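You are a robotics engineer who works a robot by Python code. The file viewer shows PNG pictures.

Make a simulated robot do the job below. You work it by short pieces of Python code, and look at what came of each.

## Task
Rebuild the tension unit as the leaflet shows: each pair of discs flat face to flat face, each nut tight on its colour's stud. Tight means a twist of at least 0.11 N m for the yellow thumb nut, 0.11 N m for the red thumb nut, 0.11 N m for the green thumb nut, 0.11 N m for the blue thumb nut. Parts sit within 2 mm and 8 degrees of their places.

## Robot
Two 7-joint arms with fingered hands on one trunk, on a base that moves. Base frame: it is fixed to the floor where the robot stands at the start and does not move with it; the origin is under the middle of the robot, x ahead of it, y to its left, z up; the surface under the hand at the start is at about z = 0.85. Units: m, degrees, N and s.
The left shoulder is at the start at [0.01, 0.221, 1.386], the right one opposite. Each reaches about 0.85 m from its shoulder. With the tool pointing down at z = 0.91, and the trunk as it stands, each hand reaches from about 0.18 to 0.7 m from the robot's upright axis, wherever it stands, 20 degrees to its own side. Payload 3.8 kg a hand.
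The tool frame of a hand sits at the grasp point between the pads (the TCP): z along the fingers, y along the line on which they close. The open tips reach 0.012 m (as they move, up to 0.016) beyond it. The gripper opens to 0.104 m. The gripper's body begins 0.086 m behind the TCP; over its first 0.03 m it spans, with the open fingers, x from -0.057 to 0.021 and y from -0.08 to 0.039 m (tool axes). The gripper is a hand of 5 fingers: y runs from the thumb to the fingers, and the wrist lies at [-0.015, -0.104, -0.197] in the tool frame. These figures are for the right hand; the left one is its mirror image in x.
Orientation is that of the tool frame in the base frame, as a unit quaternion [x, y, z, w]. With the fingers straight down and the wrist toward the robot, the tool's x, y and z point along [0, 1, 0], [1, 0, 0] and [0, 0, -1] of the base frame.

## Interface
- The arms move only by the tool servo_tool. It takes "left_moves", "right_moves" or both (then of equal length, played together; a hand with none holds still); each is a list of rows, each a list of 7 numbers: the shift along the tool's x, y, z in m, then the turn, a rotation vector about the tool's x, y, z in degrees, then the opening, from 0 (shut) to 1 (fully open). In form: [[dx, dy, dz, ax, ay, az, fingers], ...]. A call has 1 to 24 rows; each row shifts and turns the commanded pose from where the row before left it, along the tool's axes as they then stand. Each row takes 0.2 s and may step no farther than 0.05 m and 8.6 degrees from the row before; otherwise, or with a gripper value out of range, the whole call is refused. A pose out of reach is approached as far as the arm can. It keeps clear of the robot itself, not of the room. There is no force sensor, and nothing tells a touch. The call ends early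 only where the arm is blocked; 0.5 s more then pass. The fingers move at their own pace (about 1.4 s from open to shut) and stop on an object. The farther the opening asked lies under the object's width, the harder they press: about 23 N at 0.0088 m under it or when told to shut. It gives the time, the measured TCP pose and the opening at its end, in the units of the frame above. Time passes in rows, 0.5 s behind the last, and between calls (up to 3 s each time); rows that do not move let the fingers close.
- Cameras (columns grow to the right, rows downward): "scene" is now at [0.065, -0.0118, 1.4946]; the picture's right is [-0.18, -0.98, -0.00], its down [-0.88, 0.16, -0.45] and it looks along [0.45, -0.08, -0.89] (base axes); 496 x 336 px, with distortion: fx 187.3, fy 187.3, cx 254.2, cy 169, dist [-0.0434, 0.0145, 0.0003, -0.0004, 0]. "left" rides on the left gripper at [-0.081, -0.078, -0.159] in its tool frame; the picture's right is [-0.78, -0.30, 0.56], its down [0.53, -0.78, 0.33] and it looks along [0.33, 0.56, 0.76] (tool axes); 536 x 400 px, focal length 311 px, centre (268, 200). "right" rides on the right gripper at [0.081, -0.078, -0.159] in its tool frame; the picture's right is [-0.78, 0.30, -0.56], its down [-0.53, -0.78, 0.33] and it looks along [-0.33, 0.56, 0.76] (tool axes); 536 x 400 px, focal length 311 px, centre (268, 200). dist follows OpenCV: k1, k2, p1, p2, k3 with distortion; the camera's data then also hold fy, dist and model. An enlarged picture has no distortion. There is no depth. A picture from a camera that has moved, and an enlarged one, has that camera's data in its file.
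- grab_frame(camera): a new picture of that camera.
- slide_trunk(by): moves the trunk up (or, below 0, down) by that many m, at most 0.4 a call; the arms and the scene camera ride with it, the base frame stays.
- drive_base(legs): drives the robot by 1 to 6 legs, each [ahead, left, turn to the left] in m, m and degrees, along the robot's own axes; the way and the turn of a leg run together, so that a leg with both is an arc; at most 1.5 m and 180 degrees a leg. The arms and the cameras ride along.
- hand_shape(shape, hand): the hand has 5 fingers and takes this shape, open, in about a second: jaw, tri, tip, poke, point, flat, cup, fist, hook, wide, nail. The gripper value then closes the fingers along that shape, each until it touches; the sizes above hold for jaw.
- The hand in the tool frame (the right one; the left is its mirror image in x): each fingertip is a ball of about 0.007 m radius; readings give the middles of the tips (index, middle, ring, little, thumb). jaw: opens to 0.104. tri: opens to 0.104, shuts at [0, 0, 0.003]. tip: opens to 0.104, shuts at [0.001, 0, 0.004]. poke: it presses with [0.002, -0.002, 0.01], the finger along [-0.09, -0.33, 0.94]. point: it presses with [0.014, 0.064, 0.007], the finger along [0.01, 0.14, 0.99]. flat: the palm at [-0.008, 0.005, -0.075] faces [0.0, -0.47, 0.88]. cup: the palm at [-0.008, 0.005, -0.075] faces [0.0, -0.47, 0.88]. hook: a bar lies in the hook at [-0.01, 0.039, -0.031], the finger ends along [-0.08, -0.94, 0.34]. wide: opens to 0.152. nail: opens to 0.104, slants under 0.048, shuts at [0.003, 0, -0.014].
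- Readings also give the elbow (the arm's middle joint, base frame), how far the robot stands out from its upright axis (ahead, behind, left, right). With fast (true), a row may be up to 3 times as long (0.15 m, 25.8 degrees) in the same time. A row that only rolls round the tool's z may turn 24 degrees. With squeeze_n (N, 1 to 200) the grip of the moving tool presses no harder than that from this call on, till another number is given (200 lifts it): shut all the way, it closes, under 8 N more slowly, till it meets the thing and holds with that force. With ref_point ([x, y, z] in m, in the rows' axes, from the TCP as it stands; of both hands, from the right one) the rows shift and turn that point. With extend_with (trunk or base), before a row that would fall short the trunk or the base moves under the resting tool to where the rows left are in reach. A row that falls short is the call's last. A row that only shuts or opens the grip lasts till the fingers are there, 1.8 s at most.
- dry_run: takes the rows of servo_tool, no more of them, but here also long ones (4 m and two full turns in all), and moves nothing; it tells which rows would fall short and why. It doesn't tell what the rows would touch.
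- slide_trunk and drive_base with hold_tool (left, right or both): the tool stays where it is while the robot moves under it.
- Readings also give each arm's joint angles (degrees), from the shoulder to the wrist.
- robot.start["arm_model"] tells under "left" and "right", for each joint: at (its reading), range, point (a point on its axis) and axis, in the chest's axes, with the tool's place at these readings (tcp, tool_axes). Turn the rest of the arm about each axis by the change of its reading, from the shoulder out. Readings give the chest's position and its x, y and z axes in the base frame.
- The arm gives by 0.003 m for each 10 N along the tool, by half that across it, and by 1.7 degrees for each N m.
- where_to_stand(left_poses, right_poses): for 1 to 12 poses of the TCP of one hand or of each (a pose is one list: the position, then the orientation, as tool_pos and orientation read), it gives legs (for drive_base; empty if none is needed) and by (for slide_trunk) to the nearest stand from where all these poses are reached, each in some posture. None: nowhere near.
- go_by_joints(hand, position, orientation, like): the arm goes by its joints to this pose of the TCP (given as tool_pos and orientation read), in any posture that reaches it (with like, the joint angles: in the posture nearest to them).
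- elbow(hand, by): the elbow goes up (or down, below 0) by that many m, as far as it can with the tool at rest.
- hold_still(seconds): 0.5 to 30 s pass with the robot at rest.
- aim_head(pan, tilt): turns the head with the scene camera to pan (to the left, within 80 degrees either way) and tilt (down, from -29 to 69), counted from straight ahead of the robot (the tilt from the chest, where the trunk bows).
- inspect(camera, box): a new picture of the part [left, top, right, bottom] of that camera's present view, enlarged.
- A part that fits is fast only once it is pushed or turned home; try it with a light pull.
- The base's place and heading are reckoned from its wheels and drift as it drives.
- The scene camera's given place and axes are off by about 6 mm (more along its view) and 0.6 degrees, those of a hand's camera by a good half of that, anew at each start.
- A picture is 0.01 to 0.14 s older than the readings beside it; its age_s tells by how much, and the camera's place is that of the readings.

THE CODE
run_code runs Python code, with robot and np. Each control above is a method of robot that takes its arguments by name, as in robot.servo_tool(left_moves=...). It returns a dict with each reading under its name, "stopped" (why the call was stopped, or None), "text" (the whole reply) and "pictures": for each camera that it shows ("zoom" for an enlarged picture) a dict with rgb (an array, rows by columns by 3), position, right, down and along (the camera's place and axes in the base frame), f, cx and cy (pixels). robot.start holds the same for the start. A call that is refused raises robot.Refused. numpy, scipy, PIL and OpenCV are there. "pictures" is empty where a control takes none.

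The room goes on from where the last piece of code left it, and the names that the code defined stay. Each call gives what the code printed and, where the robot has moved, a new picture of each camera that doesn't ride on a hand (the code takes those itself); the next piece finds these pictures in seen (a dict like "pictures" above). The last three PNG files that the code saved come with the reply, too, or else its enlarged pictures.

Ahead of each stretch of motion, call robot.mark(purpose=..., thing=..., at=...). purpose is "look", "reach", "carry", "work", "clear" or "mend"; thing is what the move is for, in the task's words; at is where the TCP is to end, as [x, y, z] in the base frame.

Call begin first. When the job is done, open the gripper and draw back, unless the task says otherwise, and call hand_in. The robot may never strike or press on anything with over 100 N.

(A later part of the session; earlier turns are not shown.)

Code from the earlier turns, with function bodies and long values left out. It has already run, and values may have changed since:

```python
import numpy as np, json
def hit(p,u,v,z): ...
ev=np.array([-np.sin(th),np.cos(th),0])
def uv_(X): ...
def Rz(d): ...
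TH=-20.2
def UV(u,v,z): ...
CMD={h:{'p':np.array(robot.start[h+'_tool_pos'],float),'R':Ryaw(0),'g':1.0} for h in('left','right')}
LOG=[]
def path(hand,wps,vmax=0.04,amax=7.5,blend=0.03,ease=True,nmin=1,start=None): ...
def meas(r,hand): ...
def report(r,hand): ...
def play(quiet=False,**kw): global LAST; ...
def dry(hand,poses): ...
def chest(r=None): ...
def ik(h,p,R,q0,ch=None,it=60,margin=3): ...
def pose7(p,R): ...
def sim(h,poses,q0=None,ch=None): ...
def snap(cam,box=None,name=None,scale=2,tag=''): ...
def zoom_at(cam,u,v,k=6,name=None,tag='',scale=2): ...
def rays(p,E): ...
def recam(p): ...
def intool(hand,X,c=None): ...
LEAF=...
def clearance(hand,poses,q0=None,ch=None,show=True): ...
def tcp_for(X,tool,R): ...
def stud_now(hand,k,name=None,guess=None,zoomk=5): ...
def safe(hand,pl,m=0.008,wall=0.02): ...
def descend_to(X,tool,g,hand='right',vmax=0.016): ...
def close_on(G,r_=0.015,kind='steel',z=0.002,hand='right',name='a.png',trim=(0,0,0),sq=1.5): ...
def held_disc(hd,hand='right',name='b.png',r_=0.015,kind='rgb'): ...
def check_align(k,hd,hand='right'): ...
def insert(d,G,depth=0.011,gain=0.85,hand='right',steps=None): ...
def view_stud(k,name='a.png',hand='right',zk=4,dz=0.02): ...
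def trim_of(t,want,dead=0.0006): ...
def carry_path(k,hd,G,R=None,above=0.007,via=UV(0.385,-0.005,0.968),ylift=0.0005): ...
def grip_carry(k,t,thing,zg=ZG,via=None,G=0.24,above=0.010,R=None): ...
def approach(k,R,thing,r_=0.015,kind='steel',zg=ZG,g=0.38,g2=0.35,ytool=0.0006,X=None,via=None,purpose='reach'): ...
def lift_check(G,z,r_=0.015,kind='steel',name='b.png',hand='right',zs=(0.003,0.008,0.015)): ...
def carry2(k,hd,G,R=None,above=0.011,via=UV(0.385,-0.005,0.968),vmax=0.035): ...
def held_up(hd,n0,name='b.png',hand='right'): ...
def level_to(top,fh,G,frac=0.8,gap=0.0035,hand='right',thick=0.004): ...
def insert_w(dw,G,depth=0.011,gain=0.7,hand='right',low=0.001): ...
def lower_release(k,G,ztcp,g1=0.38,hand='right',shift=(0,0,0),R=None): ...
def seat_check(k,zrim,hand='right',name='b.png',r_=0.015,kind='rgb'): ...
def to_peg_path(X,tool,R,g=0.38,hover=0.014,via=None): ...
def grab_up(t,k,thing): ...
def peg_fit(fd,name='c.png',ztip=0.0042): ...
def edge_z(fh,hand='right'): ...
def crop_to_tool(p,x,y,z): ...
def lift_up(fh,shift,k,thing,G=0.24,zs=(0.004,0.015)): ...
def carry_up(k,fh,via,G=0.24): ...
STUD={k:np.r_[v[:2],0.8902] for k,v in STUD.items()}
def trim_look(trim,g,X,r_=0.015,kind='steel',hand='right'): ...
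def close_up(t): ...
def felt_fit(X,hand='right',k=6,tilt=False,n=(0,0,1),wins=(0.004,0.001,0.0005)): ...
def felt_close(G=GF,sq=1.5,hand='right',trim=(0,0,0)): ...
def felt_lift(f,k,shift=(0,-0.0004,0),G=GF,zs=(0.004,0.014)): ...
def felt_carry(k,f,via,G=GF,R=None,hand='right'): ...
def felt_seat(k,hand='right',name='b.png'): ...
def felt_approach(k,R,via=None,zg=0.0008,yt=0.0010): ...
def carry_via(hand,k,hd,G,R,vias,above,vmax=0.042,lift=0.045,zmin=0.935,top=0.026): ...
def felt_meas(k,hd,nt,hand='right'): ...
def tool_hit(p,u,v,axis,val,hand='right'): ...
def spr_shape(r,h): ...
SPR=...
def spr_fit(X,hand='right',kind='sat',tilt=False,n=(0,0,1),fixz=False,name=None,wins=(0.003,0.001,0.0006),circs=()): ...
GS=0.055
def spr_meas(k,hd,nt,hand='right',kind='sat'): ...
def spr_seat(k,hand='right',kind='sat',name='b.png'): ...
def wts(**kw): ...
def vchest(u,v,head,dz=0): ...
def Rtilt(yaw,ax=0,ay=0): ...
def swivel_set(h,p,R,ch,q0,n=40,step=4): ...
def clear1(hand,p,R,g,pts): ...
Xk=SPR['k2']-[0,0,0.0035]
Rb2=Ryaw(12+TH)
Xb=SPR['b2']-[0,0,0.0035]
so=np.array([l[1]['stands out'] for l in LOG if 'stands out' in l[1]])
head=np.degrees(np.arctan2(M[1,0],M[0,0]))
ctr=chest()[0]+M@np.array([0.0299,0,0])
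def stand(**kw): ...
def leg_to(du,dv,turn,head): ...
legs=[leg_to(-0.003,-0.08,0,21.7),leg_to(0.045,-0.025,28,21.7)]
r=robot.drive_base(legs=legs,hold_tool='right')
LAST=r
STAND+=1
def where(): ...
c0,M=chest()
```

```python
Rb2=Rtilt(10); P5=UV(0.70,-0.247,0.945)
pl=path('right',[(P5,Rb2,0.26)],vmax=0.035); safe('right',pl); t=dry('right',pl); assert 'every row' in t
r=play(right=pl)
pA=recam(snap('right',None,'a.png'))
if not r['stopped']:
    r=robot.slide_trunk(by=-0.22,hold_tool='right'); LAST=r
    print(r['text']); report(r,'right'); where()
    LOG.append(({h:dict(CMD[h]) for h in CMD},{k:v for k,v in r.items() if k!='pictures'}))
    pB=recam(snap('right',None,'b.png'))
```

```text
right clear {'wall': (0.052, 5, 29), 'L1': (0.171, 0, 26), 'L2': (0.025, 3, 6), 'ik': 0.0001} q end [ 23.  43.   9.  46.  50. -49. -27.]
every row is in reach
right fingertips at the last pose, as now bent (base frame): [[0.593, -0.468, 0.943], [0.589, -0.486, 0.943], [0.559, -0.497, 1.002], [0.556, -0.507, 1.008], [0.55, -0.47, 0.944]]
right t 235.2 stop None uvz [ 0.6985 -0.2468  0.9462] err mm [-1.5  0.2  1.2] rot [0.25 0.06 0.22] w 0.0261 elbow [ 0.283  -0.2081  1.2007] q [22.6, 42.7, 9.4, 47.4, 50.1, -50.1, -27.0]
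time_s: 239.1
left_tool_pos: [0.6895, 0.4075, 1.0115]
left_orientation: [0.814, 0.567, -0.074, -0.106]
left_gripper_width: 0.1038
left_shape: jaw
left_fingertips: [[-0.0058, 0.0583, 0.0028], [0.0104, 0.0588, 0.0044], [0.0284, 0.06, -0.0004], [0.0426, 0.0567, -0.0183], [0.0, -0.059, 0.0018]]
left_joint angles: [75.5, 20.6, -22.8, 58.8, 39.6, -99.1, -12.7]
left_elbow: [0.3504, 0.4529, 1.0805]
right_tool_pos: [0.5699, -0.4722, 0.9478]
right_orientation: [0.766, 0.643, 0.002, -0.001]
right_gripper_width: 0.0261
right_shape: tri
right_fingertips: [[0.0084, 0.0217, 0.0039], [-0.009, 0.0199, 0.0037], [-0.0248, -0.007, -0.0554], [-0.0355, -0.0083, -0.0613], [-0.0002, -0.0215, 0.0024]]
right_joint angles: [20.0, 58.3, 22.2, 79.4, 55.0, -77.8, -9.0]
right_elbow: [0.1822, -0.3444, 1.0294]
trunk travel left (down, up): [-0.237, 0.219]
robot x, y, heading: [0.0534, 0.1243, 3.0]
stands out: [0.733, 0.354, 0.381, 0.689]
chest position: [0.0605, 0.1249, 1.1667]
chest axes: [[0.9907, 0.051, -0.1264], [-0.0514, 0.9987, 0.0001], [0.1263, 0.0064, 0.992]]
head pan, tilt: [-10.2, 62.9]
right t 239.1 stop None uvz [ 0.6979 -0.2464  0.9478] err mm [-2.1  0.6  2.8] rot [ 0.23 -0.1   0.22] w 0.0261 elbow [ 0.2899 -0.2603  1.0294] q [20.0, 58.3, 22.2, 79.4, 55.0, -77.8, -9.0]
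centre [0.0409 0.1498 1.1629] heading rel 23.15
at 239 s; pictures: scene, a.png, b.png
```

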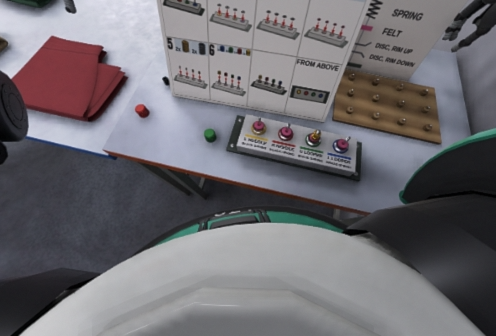

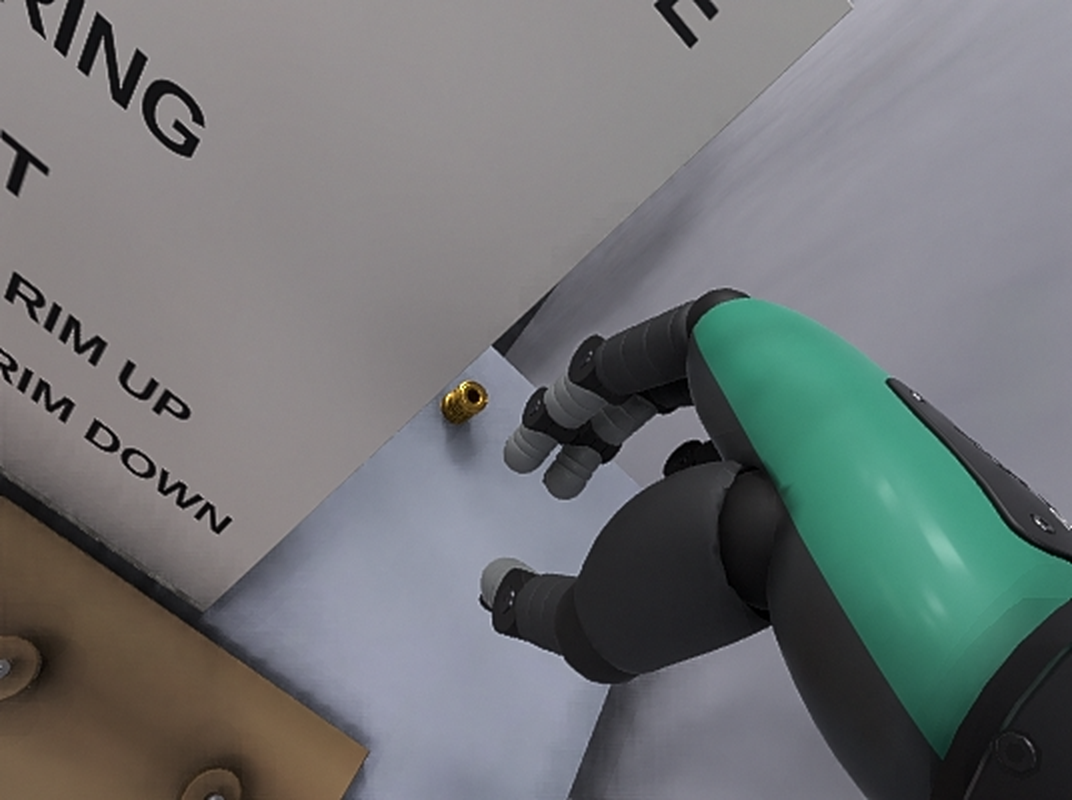

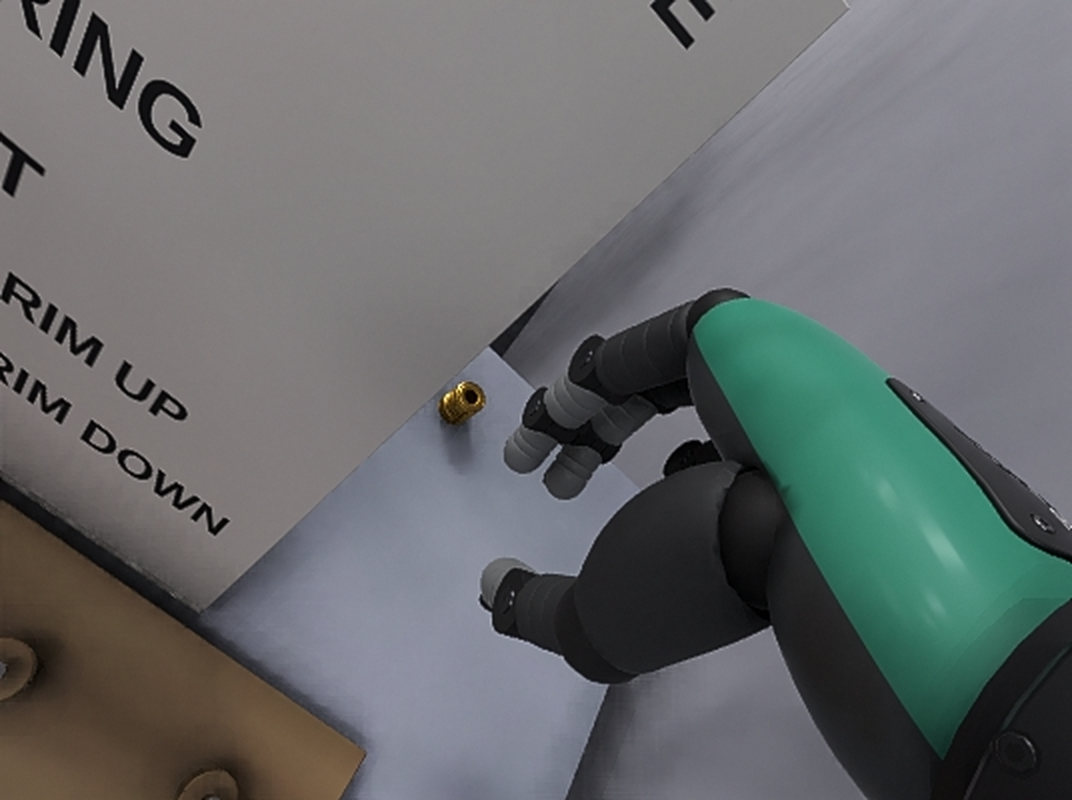

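```python
CMD['left']['p'],CMD['left']['R']=meas(LAST,'left')
f=spr_fit(SPR['b2'],fixz=True,name='a.png',wins=(0.005,0.002,0.0008))
print('leaf foot',uv_(hit(pB,102,305,0.853)),'top',uv_(hit(pB,424,4,1.06)),'board corner',uv_(hit(pB,183,377,0.857)),'peg',uv_(hit(pB,107,397,0.876)))
SPR['b2']=f['C'].copy(); Xb=tcp_for(SPR['b2'],(0,0.0017,-0.0035),Rb2)
pl2=path('right',[(UV(0.76,-0.238,0.908),Rb2,0.26),(Xb+[0,0,0.022],Rb2,0.25)],vmax=0.02,blend=0.01); clearance('right',pl2+[(Xb,Rb2,0.21)]); dry('right',pl2+[(Xb,Rb2,0.21)])
```

```text
spring [ 0.7703 -0.2235  0.869 ] tool mm [10.98 73.3  76.  ] n tool [ 0.  0. -1.] 107 0.106
leaf foot [ 0.6404 -0.195   0.853 ] top [ 0.81   -0.2064  1.06  ] board corner [ 0.6319 -0.2719  0.857 ] peg [ 0.6006 -0.23    0.876 ]
right clear {'wall': (0.053, 0, 29), 'L1': (0.196, 0, 26), 'L2': (0.014, 6, 22), 'ik': 0.0001} q end [ 42.  51.   2.  54.  49. -64. -17.]
every row is in reach
right fingertips at the last pose, as now bent (base frame): [[0.664, -0.469, 0.863], [0.66, -0.487, 0.863], [0.631, -0.498, 0.921], [0.628, -0.508, 0.927], [0.621, -0.471, 0.864]]
at 239 s; pictures: scene, a.png
```

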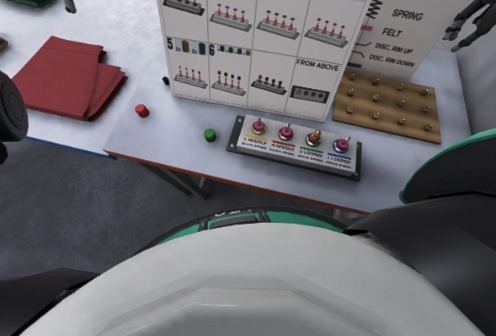

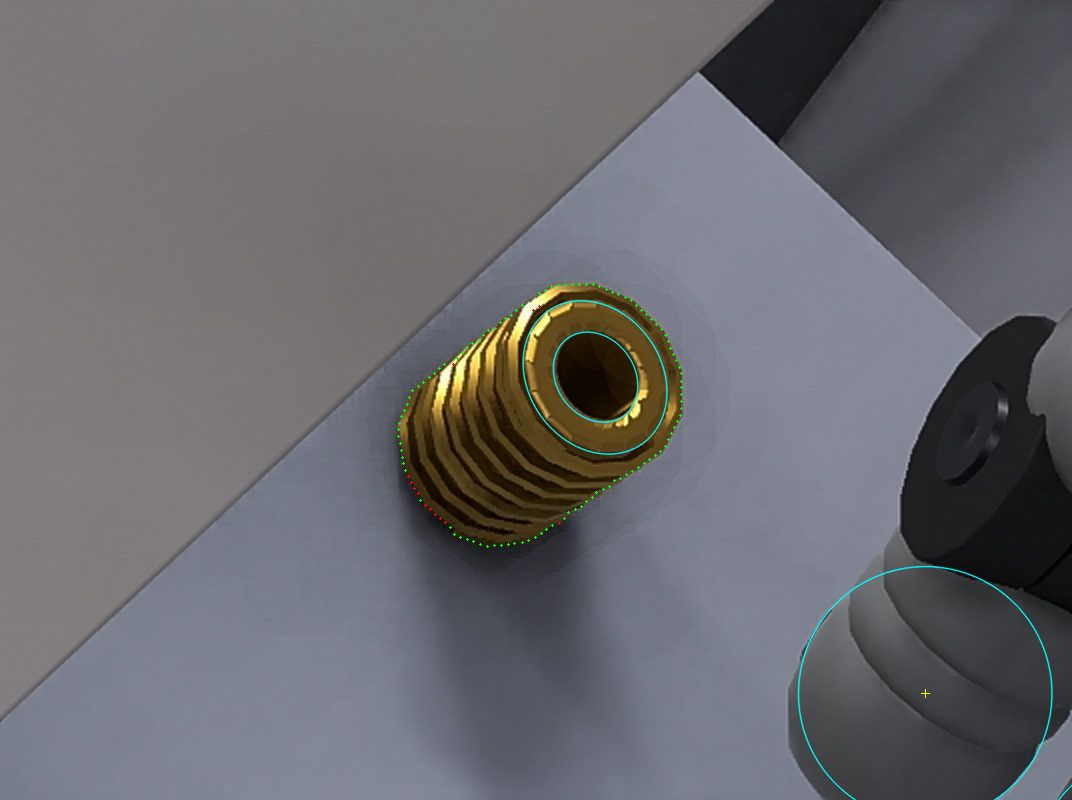

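```python
Rb2=Rtilt(28); Xb=tcp_for(SPR['b2'],(0,0.0017,-0.0035),Rb2)
pl2=path('right',[(UV(0.757,-0.236,0.908),Rtilt(24),0.26),(Xb+[0,0,0.021],Rb2,0.25)],vmax=0.02,blend=0.01); safe('right',pl2+[(Xb,Rb2,0.21)]); t=dry('right',pl2+[(Xb,Rb2,0.21)]); assert 'every row' in t
r=play(right=pl2)
f=spr_fit(SPR['b2'],fixz=True,name='a.png',wins=(0.005,0.002,0.0008)); f2=spr_fit(f['C'])
p=recam(snap('right',None,'b.png'))
```

```text
right clear {'wall': (0.041, 3, 29), 'L1': (0.198, 0, 26), 'L2': (0.022, 1, 20), 'ik': 0.0001} q end [ 53.  50.  -1.  39.  59. -68. -45.]
every row is in reach
right fingertips at the last pose, as now bent (base frame): [[0.661, -0.463, 0.863], [0.663, -0.481, 0.863], [0.638, -0.501, 0.921], [0.639, -0.512, 0.927], [0.621, -0.478, 0.864]]
right t 241.5 stop None uvz [ 0.7669 -0.2242  0.8886] err mm [-1.9  0.1  2.1] rot [0.24 0.1  0.07] w 0.0261 elbow [ 0.3653 -0.2021  1.0524] q [52.5, 51.6, 0.0, 43.3, 58.4, -71.6, -42.1]
spring [ 0.7691 -0.2221  0.869 ] tool mm [ 1.73  1.26 17.5 ] n tool [ 0.  0. -1.] 9 0.12
Traceback (most recent call last):
  File "code166", line 5, in <module>
    f=spr_fit(SPR['b2'],fixz=True,name='a.png',wins=(0.005,0.002,0.0008)); f2=spr_fit(f['C'])
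                                                                              ~~~~~~~^^^^^^^^
  File "code144", line 6, in spr_fit
    print('spring',uv_(f['C']),'tool mm',(intool(hand,f['C'])*1000).round(2),'n tool',(CMD[hand]['R'].T@f['n']).round(3),f['ni'],round(f['rms'],3))
                       ~^^^^^
TypeError: 'NoneType' object is not subscriptable
at 242 s; pictures: scene, a.png
```

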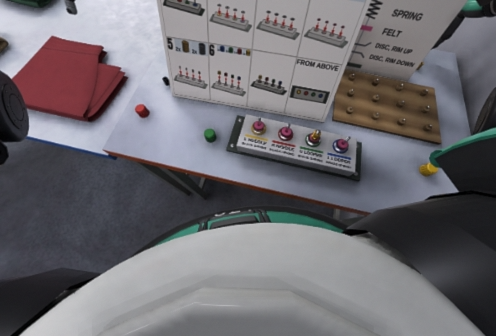

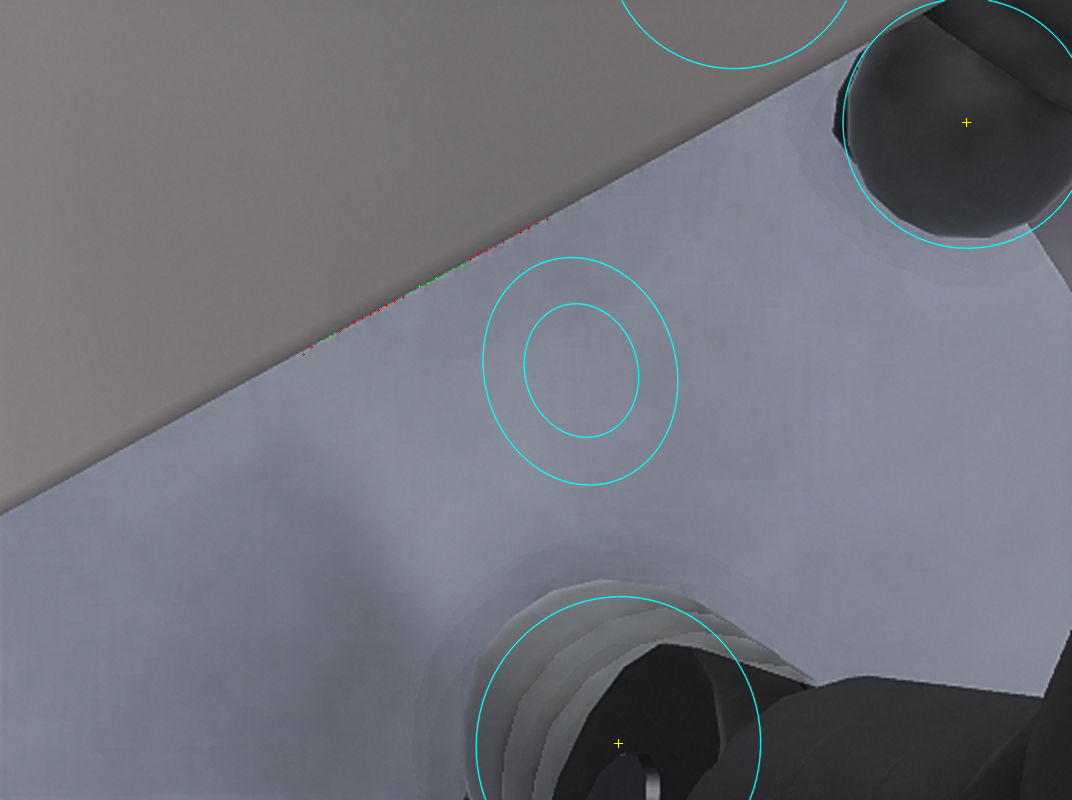

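```python
p=recam(snap('right',None,'a.png')); p3=recam(zoom_at('right',245,262,2.5,'b.png')); ps=snap('scene',[380,0,496,78],'c.png'); print(LAST['right_fingertips'])
```

```text
[[0.0084, 0.0217, 0.0039], [-0.009, 0.0199, 0.0037], [-0.0248, -0.007, -0.0554], [-0.0355, -0.0083, -0.0613], [-0.0002, -0.0215, 0.0024]]
at 242 s; pictures: a.png, b.png, c.png
```

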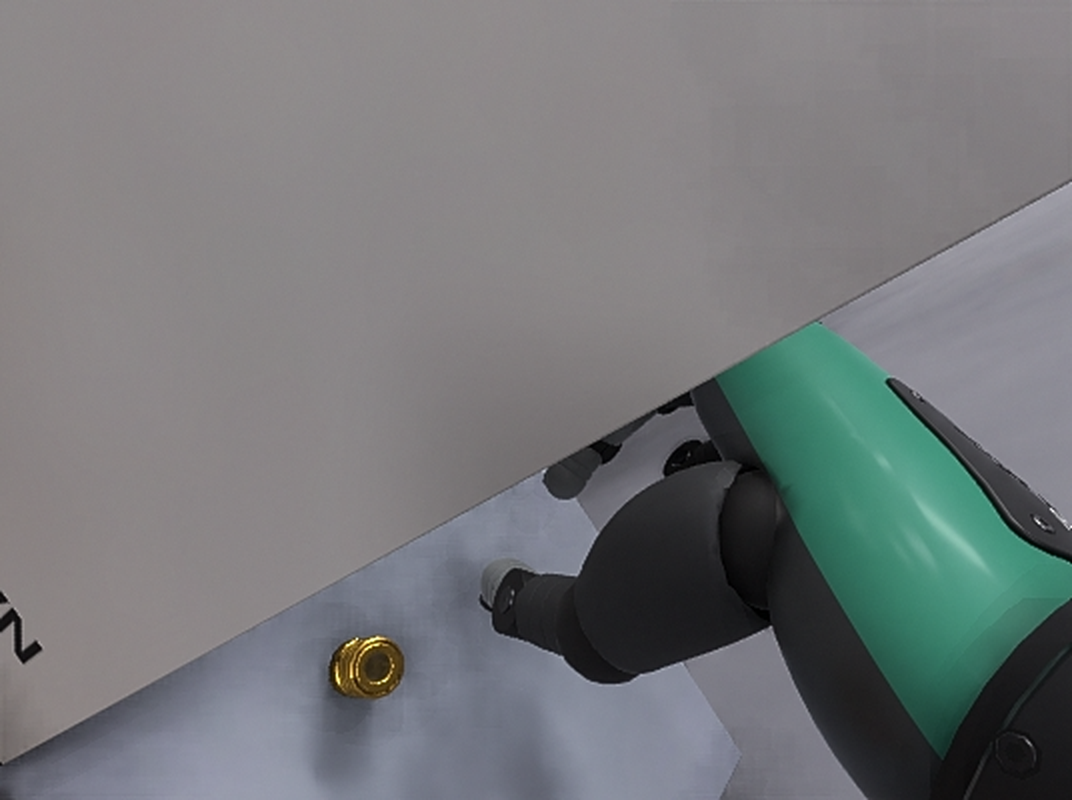

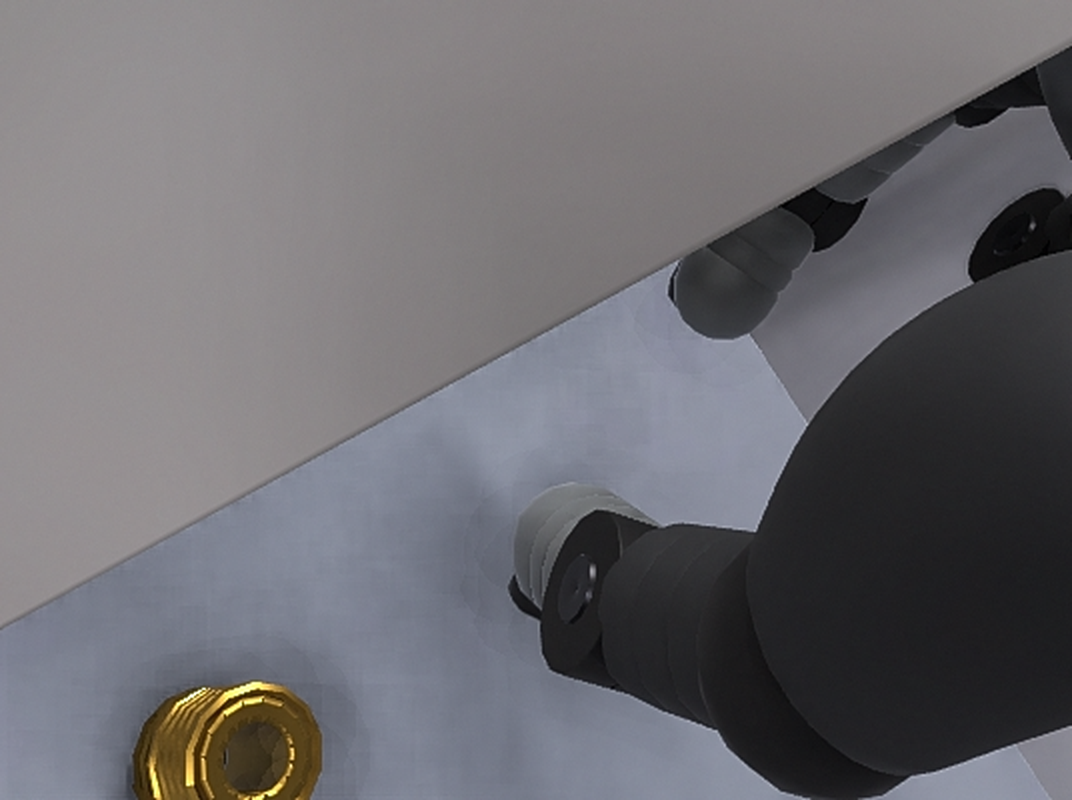

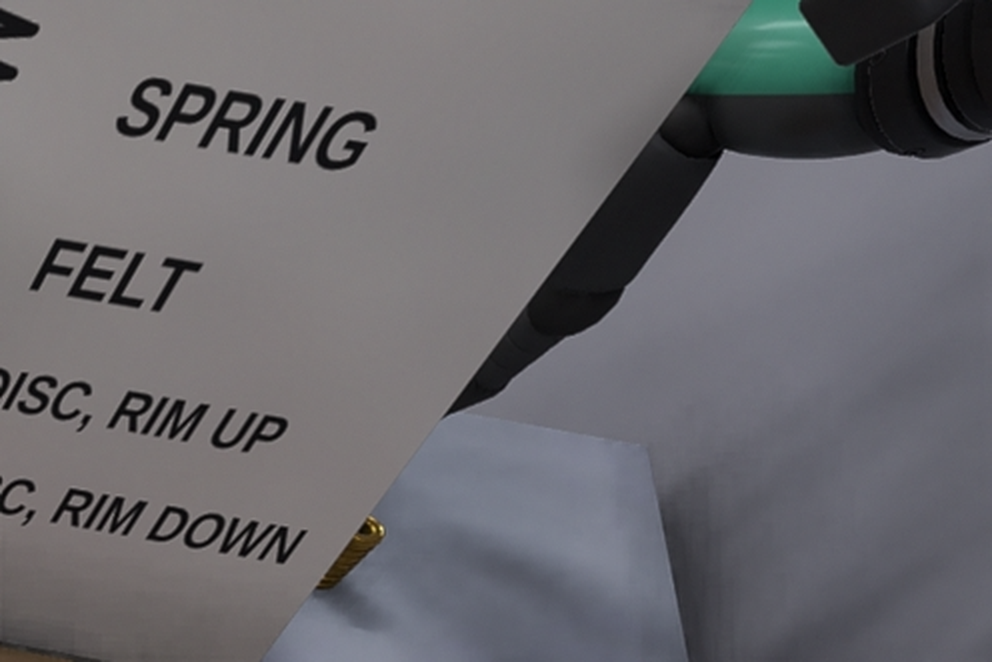

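```python
X=hit(p,189,331,0.869); f=spr_fit(X,fixz=True,name='a.png',wins=(0.003,0.001,0.0008)); f2=spr_fit(f['C'])
# leaflet edge from two views: planes through the cameras
def plane(p,a,b):
    o,d=rays(p,np.array([a,b],float)); n=np.cross(d[0],d[1]); return n/np.linalg.norm(n),np.array(p['position'],float)
print('leaf foot',uv_(hit(p,1,382,0.853)),'table corner',uv_(hit(p,371,376,0.85)))
n1,o1=plane(p,(1,382),(536,90)); n2,o2=plane(pB,(102,305),(424,4)); 
for z in(0.853,0.9,0.95,1.0,1.05):
    # point of the edge on the leaflet's plane, from each view
    u=0.64+(z-0.853)*0.562
    out=[]
    for n,o in((n1,o1),(n2,o2)):
        A=UV(u,0,z); v=(o-A)@n/(np.r_[ev[:2],0]@n); out.append(round(v,4))
    print(z,round(u,3),out)
print(uv_(np.array(p['position'])))
```

```text
spring [ 0.7114 -0.2308  0.869 ] tool mm [ 21.13 -53.71  17.5 ] n tool [ 0.  0. -1.] 116 0.099
spring [ 0.7113 -0.2307  0.8694] tool mm [ 21.27 -53.76  17.11] n tool [ 0.  0. -1.] 116 0.099
leaf foot [ 0.641 -0.195  0.853] table corner [ 0.8166 -0.3646  0.85  ]
0.853 0.64 [np.float64(-0.1948), np.float64(-0.195)]
0.9 0.666 [np.float64(-0.1961), np.float64(-0.196)]
0.95 0.695 [np.float64(-0.1975), np.float64(-0.1971)]
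1.0 0.723 [np.float64(-0.1988), np.float64(-0.1982)]
1.05 0.751 [np.float64(-0.2002), np.float64(-0.1993)]
[ 0.6609 -0.187   1.0461]
at 242 s; pictures: a.png
```

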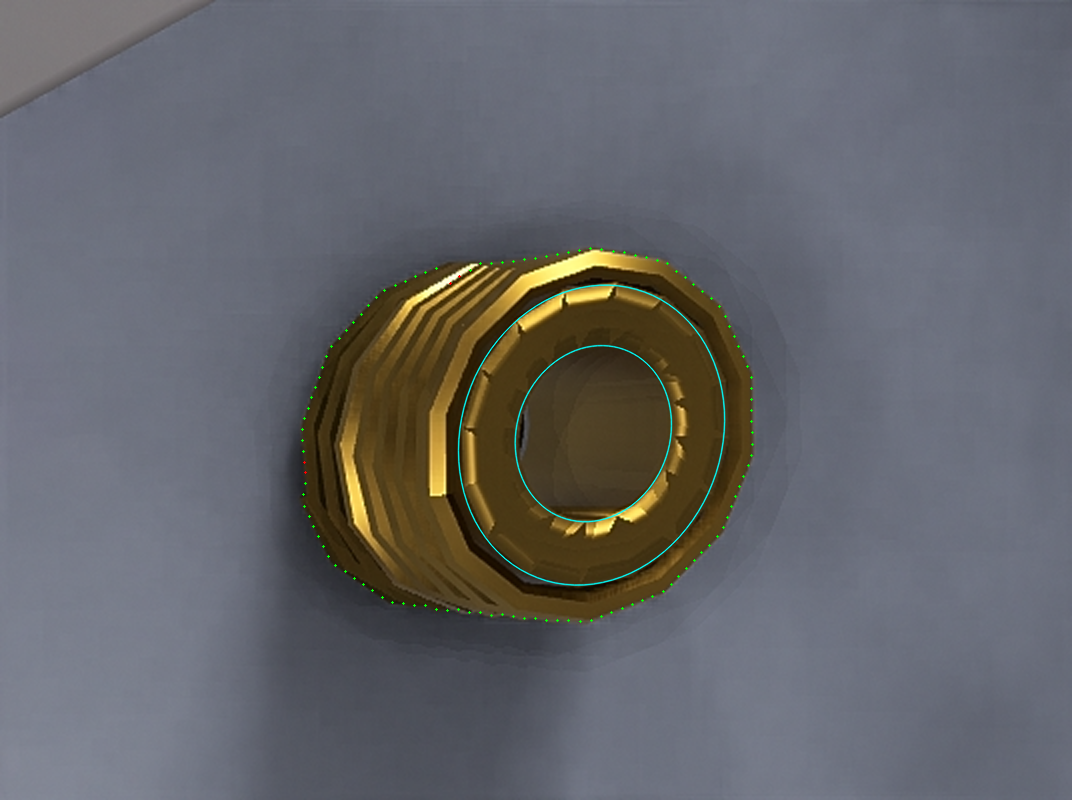

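```python
LEAF['L2']=(np.array([0.639,0.85]),np.array([0.765,1.075]),-0.199,0.055)
SPR['b2']=f['C'].copy()
print('lean check',uv_(Rtilt(0,0,6)@np.array([0,0,-0.1])))
for yaw in(0,10,20,28):
  for ay in(0,6,-6):
    R=Rtilt(yaw,0,ay); Xb=SPR['b2']-[0,0,0.007]-R@np.array([0,0.0017,0.0035])
    pl2=path('right',[(UV(0.745,-0.238,0.895),Rtilt((yaw+28)/2,0,ay),0.26),(Xb+[0,0,0.021],R,0.25)],vmax=0.02,blend=0.01)
    print(yaw,ay,end=' '); clearance('right',pl2+[(Xb,R,0.21)])
```

```text
lean check [ 0.     -0.0105  0.0995]
0 0 right clear {'wall': (0.047, 0, 29), 'L1': (0.177, 5, 26), 'L2': (0.008, 6, 21), 'ik': 0} q end [ 16.  55.  15.  79.  46. -67.   5.]
0 6 right clear {'wall': (0.036, 2, 29), 'L1': (0.192, 5, 26), 'L2': (0.02, 6, 21), 'ik': 0} q end [ 17.  54.  17.  76.  52. -66.   2.]
0 -6 right clear {'wall': (0.052, 0, 29), 'L1': (0.163, 5, 26), 'L2': (-0.004, 6, 21), 'ik': 0.0001} q end [ 16.  55.  11.  81.  41. -67.   8.]
10 0 right clear {'wall': (0.046, 0, 29), 'L1': (0.188, 4, 26), 'L2': (0.008, 5, 21), 'ik': 0} q end [ 18.  55.  15.  75.  54. -66.  -9.]
10 6 right clear {'wall': (0.029, 1, 29), 'L1': (0.205, 4, 26), 'L2': (0.02, 5, 21), 'ik': 0.0001} q end [ 20.  54.  17.  70.  59. -68. -12.]
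10 -6 right clear {'wall': (0.052, 0, 29), 'L1': (0.172, 4, 26), 'L2': (-0.003, 5, 21), 'ik': 0.0001} q end [ 16.  56.  13.  79.  49. -65.  -6.]
20 0 right clear {'wall': (0.04, 1, 29), 'L1': (0.203, 4, 26), 'L2': (0.009, 5, 21), 'ik': 0} q end [ 21.  55.  15.  70.  61. -68. -23.]
20 6 right clear {'wall': (0.023, 1, 29), 'L1': (0.22, 4, 26), 'L2': (0.018, 4, 20), 'ik': 0.0002} q end [ 25.  54.  15.  64.  64. -71. -27.]
20 -6 right clear {'wall': (0.049, 0, 29), 'L1': (0.187, 4, 26), 'L2': (-0.001, 5, 21), 'ik': 0} q end [ 17.  56.  14.  75.  56. -66. -20.]
28 0 right clear {'wall': (0.034, 1, 29), 'L1': (0.217, 4, 26), 'L2': (0.007, 4, 20), 'ik': 0} q end [ 25.  55.  14.  65.  65. -71. -35.]
28 6 right clear {'wall': (0.017, 2, 29), 'L1': (0.225, 0, 38), 'L2': (0.015, 4, 20), 'ik': 0} q end [ 31.  54.  13.  58.  67. -75. -38.]
28 -6 right clear {'wall': (0.047, 0, 29), 'L1': (0.202, 4, 26), 'L2': (0.0, 4, 20), 'ik': 0} q end [ 20.  55.  14.  72.  61. -67. -32.]
at 242 s; pictures: none, as the robot has not moved
```

```python
Rb2=Rtilt(14,0,3)
def spr_tcp(top,R,y=0.0017): return top-[0,0,0.007]-R@np.array([0,y,0.0035])
Xb=spr_tcp(SPR['b2'],Rb2)
robot.mark(purpose='reach',thing='brass spring',at=Xb.tolist())
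pl2=path('right',[(UV(0.742,-0.236,0.894),Rtilt(20,0,2),0.26),(Xb+[0,0,0.021],Rb2,0.25)],vmax=0.02,blend=0.01); safe('right',pl2+[(Xb,Rb2,0.21)])
r=play(right=pl2)
p=recam(snap('right',None,'b.png'))
f=spr_fit(SPR['b2'],fixz=True,name='a.png',wins=(0.004,0.002,0.0008)); f2=spr_fit(f['C'])
```

```text
right clear {'wall': (0.041, 1, 29), 'L1': (0.202, 4, 26), 'L2': (0.014, 5, 21), 'ik': 0} q end [ 20.  54.  16.  71.  59. -68. -16.]
right t 242.9 stop None uvz [ 0.7059 -0.2331  0.8876] err mm [-3.9 -1.7  1.1] rot [ 0.07 -0.34  0.27] w 0.0261 elbow [ 0.29   -0.2505  1.012 ] q [19.6, 55.4, 18.3, 73.4, 59.2, -70.9, -15.4]
spring [ 0.7124 -0.2298  0.869 ] tool mm [ 0.03  2.86 17.52] n tool [ 0.052  0.    -0.999] 110 0.103
spring [ 0.7121 -0.2296  0.8695] tool mm [ 0.27  2.62 17.03] n tool [ 0.052  0.    -0.999] 108 0.092
at 243 s; pictures: scene, b.png, a.png
```

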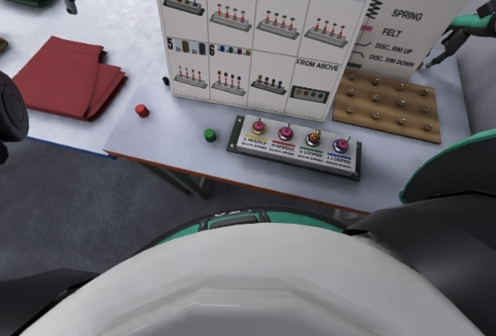

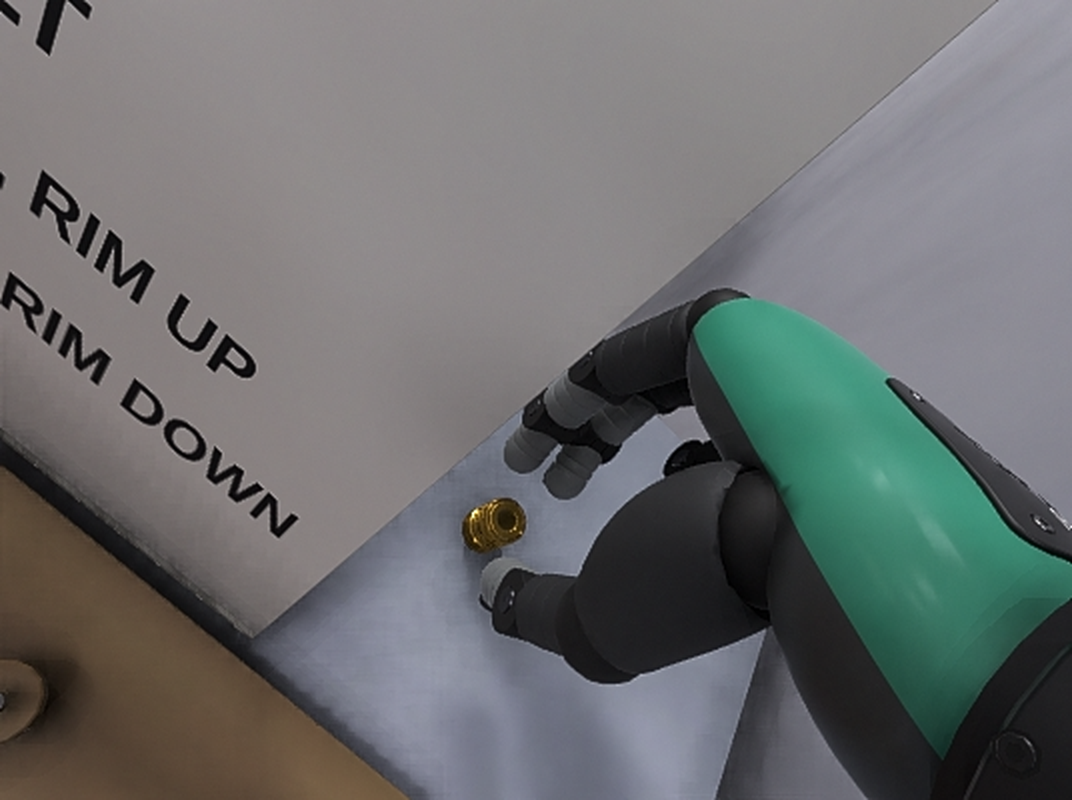

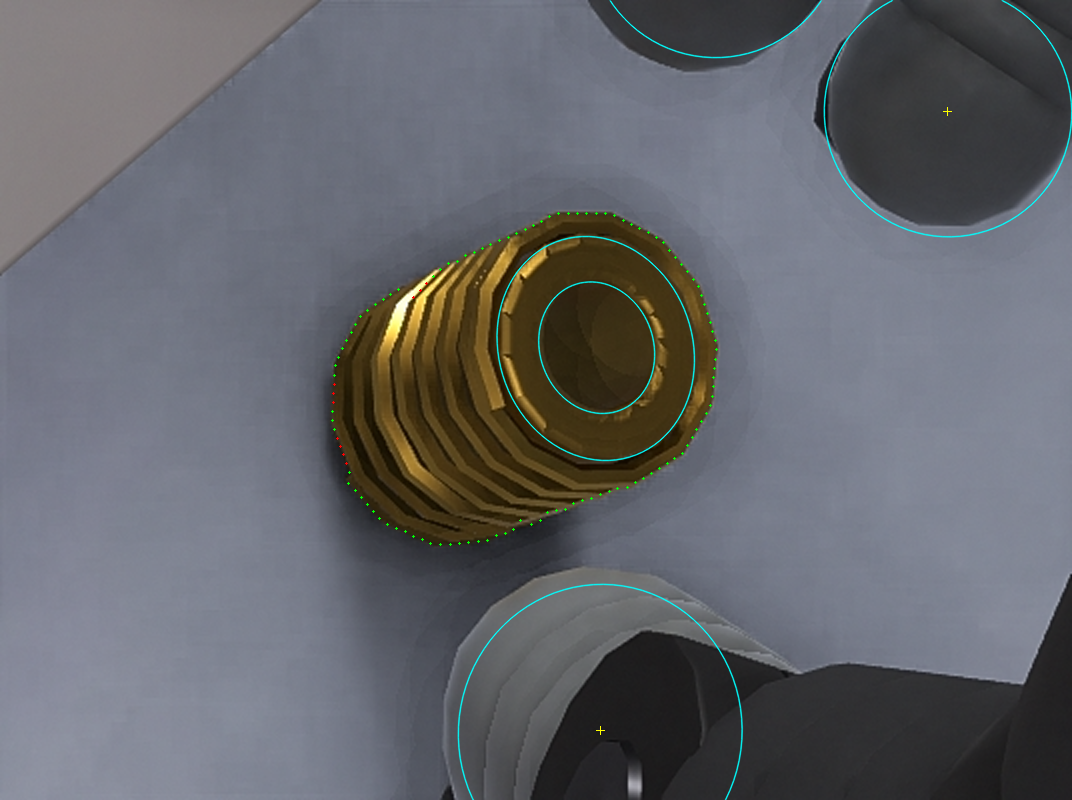

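```python
Xs=0.7*f['C']+0.3*SPR['b2']; tp=spr_tcp(Xs,Rb2)
r=play(right=path('right',[(tp,Rb2,0.21)],vmax=0.011)); print(r['right_fingertips'])
f=spr_fit(Xs,fixz=True,name='a.png'); f2=spr_fit(f['C'])
```

```text
right t 244.1 stop None uvz [ 0.7076 -0.2305  0.866 ] err mm [-2.9  0.2  0.5] rot [ 0.07 -0.18  0.52] w 0.024 elbow [ 0.2914 -0.2477  1.0082] q [19.6, 53.9, 17.3, 71.6, 58.7, -68.7, -16.8]
[[0.0088, 0.0178, 0.0045], [-0.0084, 0.0188, 0.0029], [-0.0248, -0.007, -0.0554], [-0.0356, -0.008, -0.0623], [-0.0002, -0.0189, 0.003]]
spring [ 0.7122 -0.2306  0.869 ] tool mm [-0.18  1.71 -3.52] n tool [ 0.052  0.    -0.999] 95 0.097
spring [ 0.7109 -0.23    0.8711] tool mm [ 0.88  0.56 -5.52] n tool [ 0.052  0.    -0.999] 107 0.111
at 244 s; pictures: scene, a.png
```

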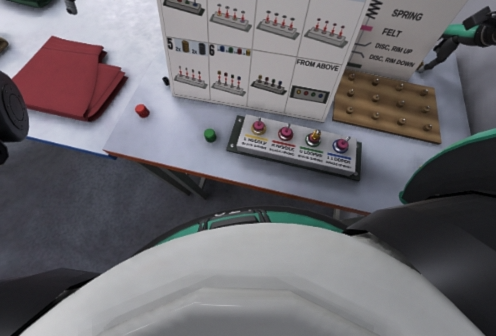

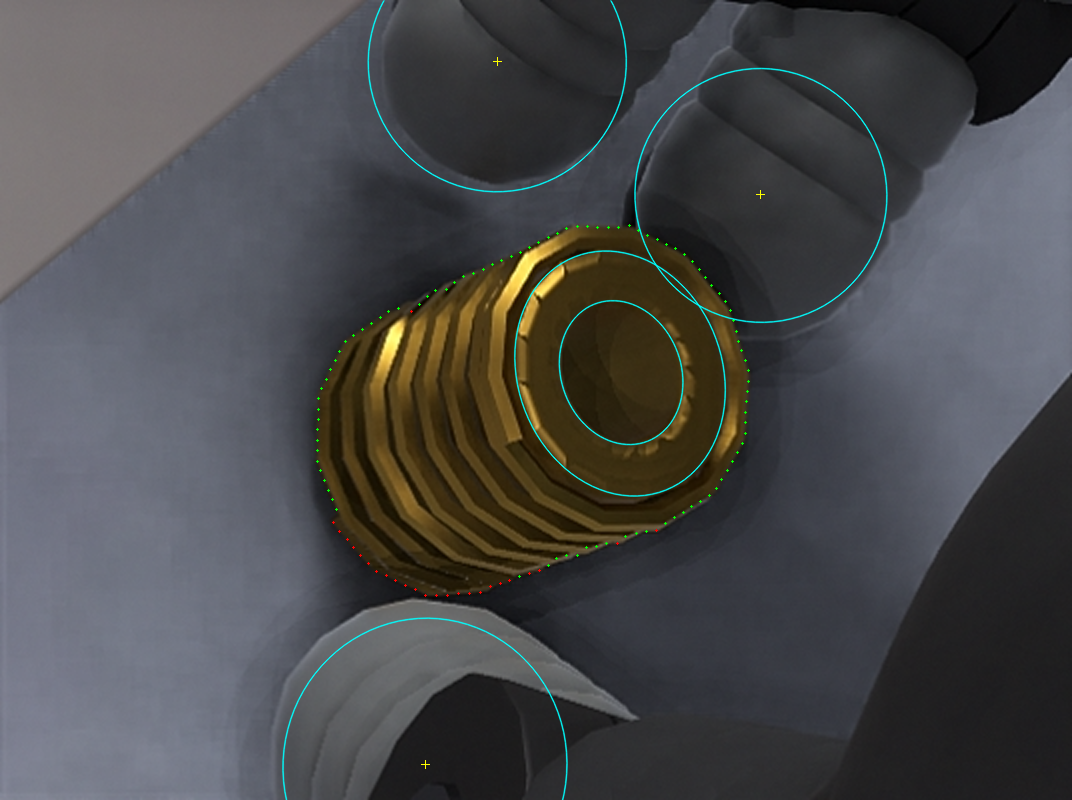

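```python
c=CMD['right']['p']
r=play(right=[(c,Rb2,0.14),(c,Rb2,GS)],squeeze_n=3); print(r['right_fingertips'])
f=spr_fit(f2['C'],tilt=True,name='a.png'); hd=intool('right',f['C']); nt=Rb2.T@f['n']
if f['ni']>60 and abs(hd[0])<0.003 and f['n'][2]>0.99:
    robot.mark(purpose='carry',thing='brass spring',at=(STUD['B']+[0,0,0.03]).tolist())
    pl=[(c+[0,0,0.006],Rb2,GS),(c+UV(-0.003,-0.002,0.018),Rb2,GS),(c+UV(-0.008,-0.003,0.03),Rb2,GS)]; safe('right',pl)
    r=play(right=pl); print(r['right_fingertips'])
    f=spr_fit(CMD['right']['p']+Rb2@hd,tilt=True,n=Rb2@nt,name='b.png')
```

```text
right t 245.8 stop None uvz [ 0.7078 -0.2306  0.8662] err mm [-2.7  0.1  0.7] rot [-0.01 -0.25  0.36] w 0.0093 elbow [ 0.2891 -0.2432  1.0058] q [19.5, 53.9, 17.3, 71.6, 58.7, -68.7, -16.8]
[[0.009, 0.0113, 0.0041], [-0.0086, 0.0123, 0.0037], [-0.0256, -0.0064, -0.0577], [-0.0362, -0.0085, -0.0633], [0.0002, -0.0114, 0.0028]]
spring [ 0.7129 -0.2302  0.8685] tool mm [ 0.09  2.51 -3.01] n tool [ 0.045 -0.004 -0.999] 90 0.09
right clear {'wall': (0.049, 2, 29), 'L1': (0.201, 2, 26), 'L2': (0.012, 2, 20), 'ik': 0.0002} q end [ 19.  56.  19.  74.  59. -72. -15.]
right t 246.8 stop None uvz [ 0.6991 -0.2357  0.8957] err mm [-3.4 -2.   0.2] rot [-0.01 -0.25  0.36] w 0.0097 elbow [ 0.2858 -0.2554  1.0128] q [17.7, 55.9, 20.4, 75.5, 59.7, -72.2, -14.8]
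[[0.009, 0.0113, 0.0041], [-0.0086, 0.0123, 0.0037], [-0.0248, -0.0064, -0.0595], [-0.0363, -0.0069, -0.0656], [0.0002, -0.0114, 0.0028]]
spring [ 0.7049 -0.2338  0.8979] tool mm [-0.58  2.34 -2.45] n tool [ 0.028  0.002 -1.   ] 92 0.101
at 247 s; pictures: scene, a.png, b.png
```

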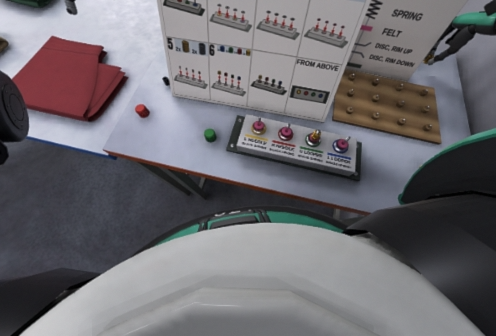

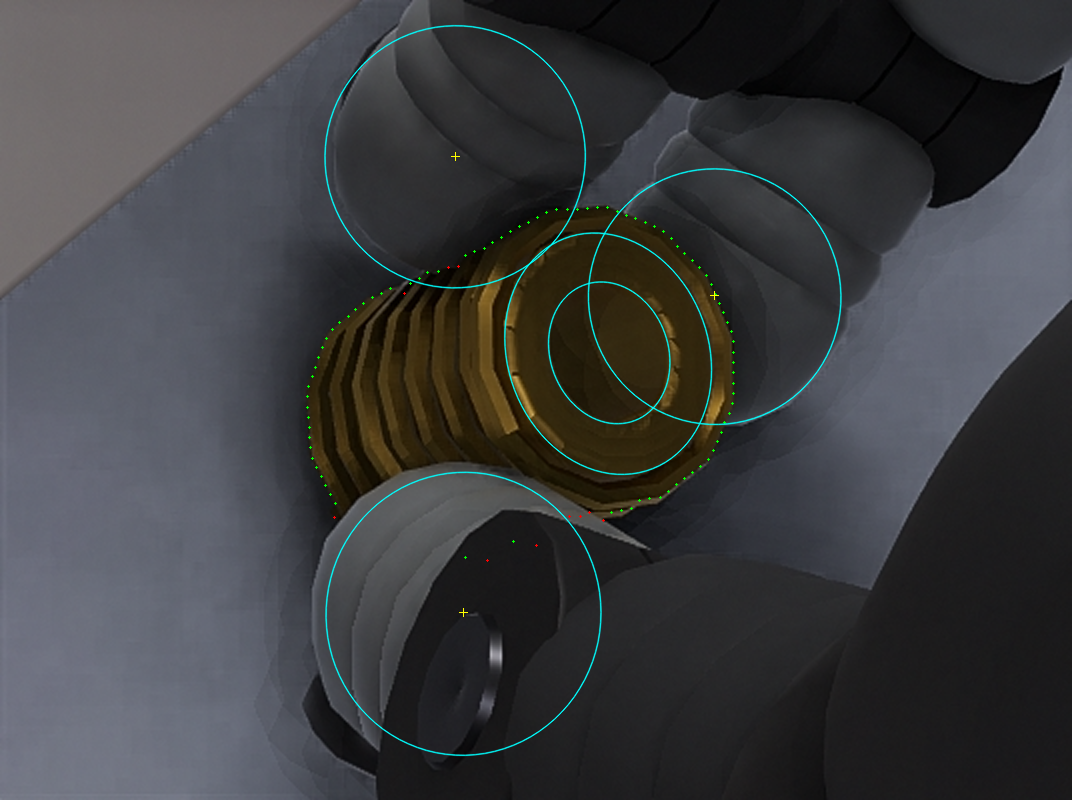

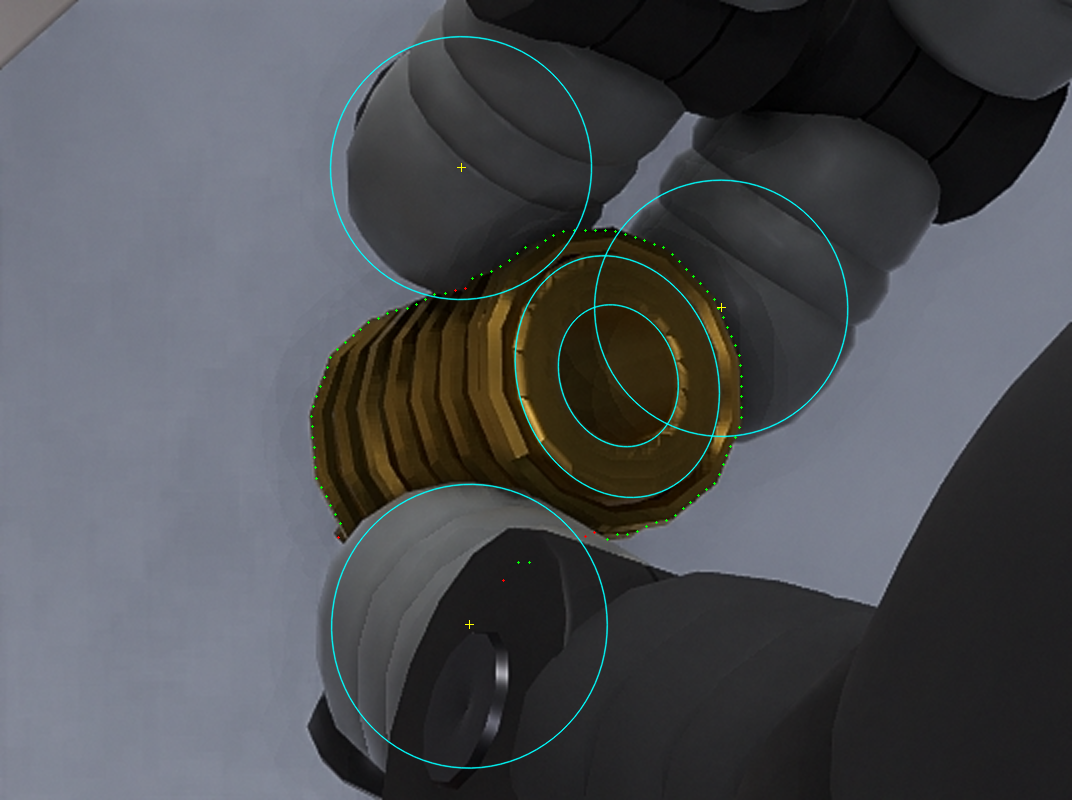

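```python
hdR=intool('right',f['C']); ntR=Rb2.T@f['n']
r=robot.drive_base(legs=[leg_to(-0.005,0.085,0,23.15)],hold_tool='right'); LAST=r; STAND+=1
print(r['stopped'],r['robot x, y, heading']); where(); report(r,'right')
CMD['left']['p'],CMD['left']['R']=meas(LAST,'left'); report(r,'left')
LOG.append(({h:dict(CMD[h]) for h in CMD},{k:v for k,v in r.items() if k!='pictures'}))
f=spr_fit(CMD['right']['p']+Rb2@hdR,tilt=True,n=Rb2@ntR)
pB=recam(snap('right',None,'a.png')); pL=recam(snap('left',None,'b.png'))
```

```text
None [0.0766, 0.2025, 3.0]
centre [0.0339 0.2336 1.1619] heading rel 23.16
right t 249.1 stop None uvz [ 0.6982 -0.2345  0.8968] err mm [-4.3 -0.8  1.3] rot [ 0.08 -0.16 -0.21] w 0.0097 elbow [ 0.2945 -0.1752  1.0385] q [25.1, 60.3, 20.0, 57.2, 64.4, -71.8, -29.7]
left t 249.1 stop None uvz [0.4988 0.7052 1.0089] err mm [0. 0. 0.] rot [0. 0. 0.] w 0.1038 elbow [0.1671 0.6289 1.0826] q [75.3, 20.6, -22.8, 58.7, 39.6, -98.9, -12.8]
spring [ 0.7045 -0.2335  0.8986] tool mm [-0.14  1.99 -3.11] n tool [ 0.038 -0.004 -0.999] 89 0.096
at 249 s; pictures: scene, a.png, b.png
```

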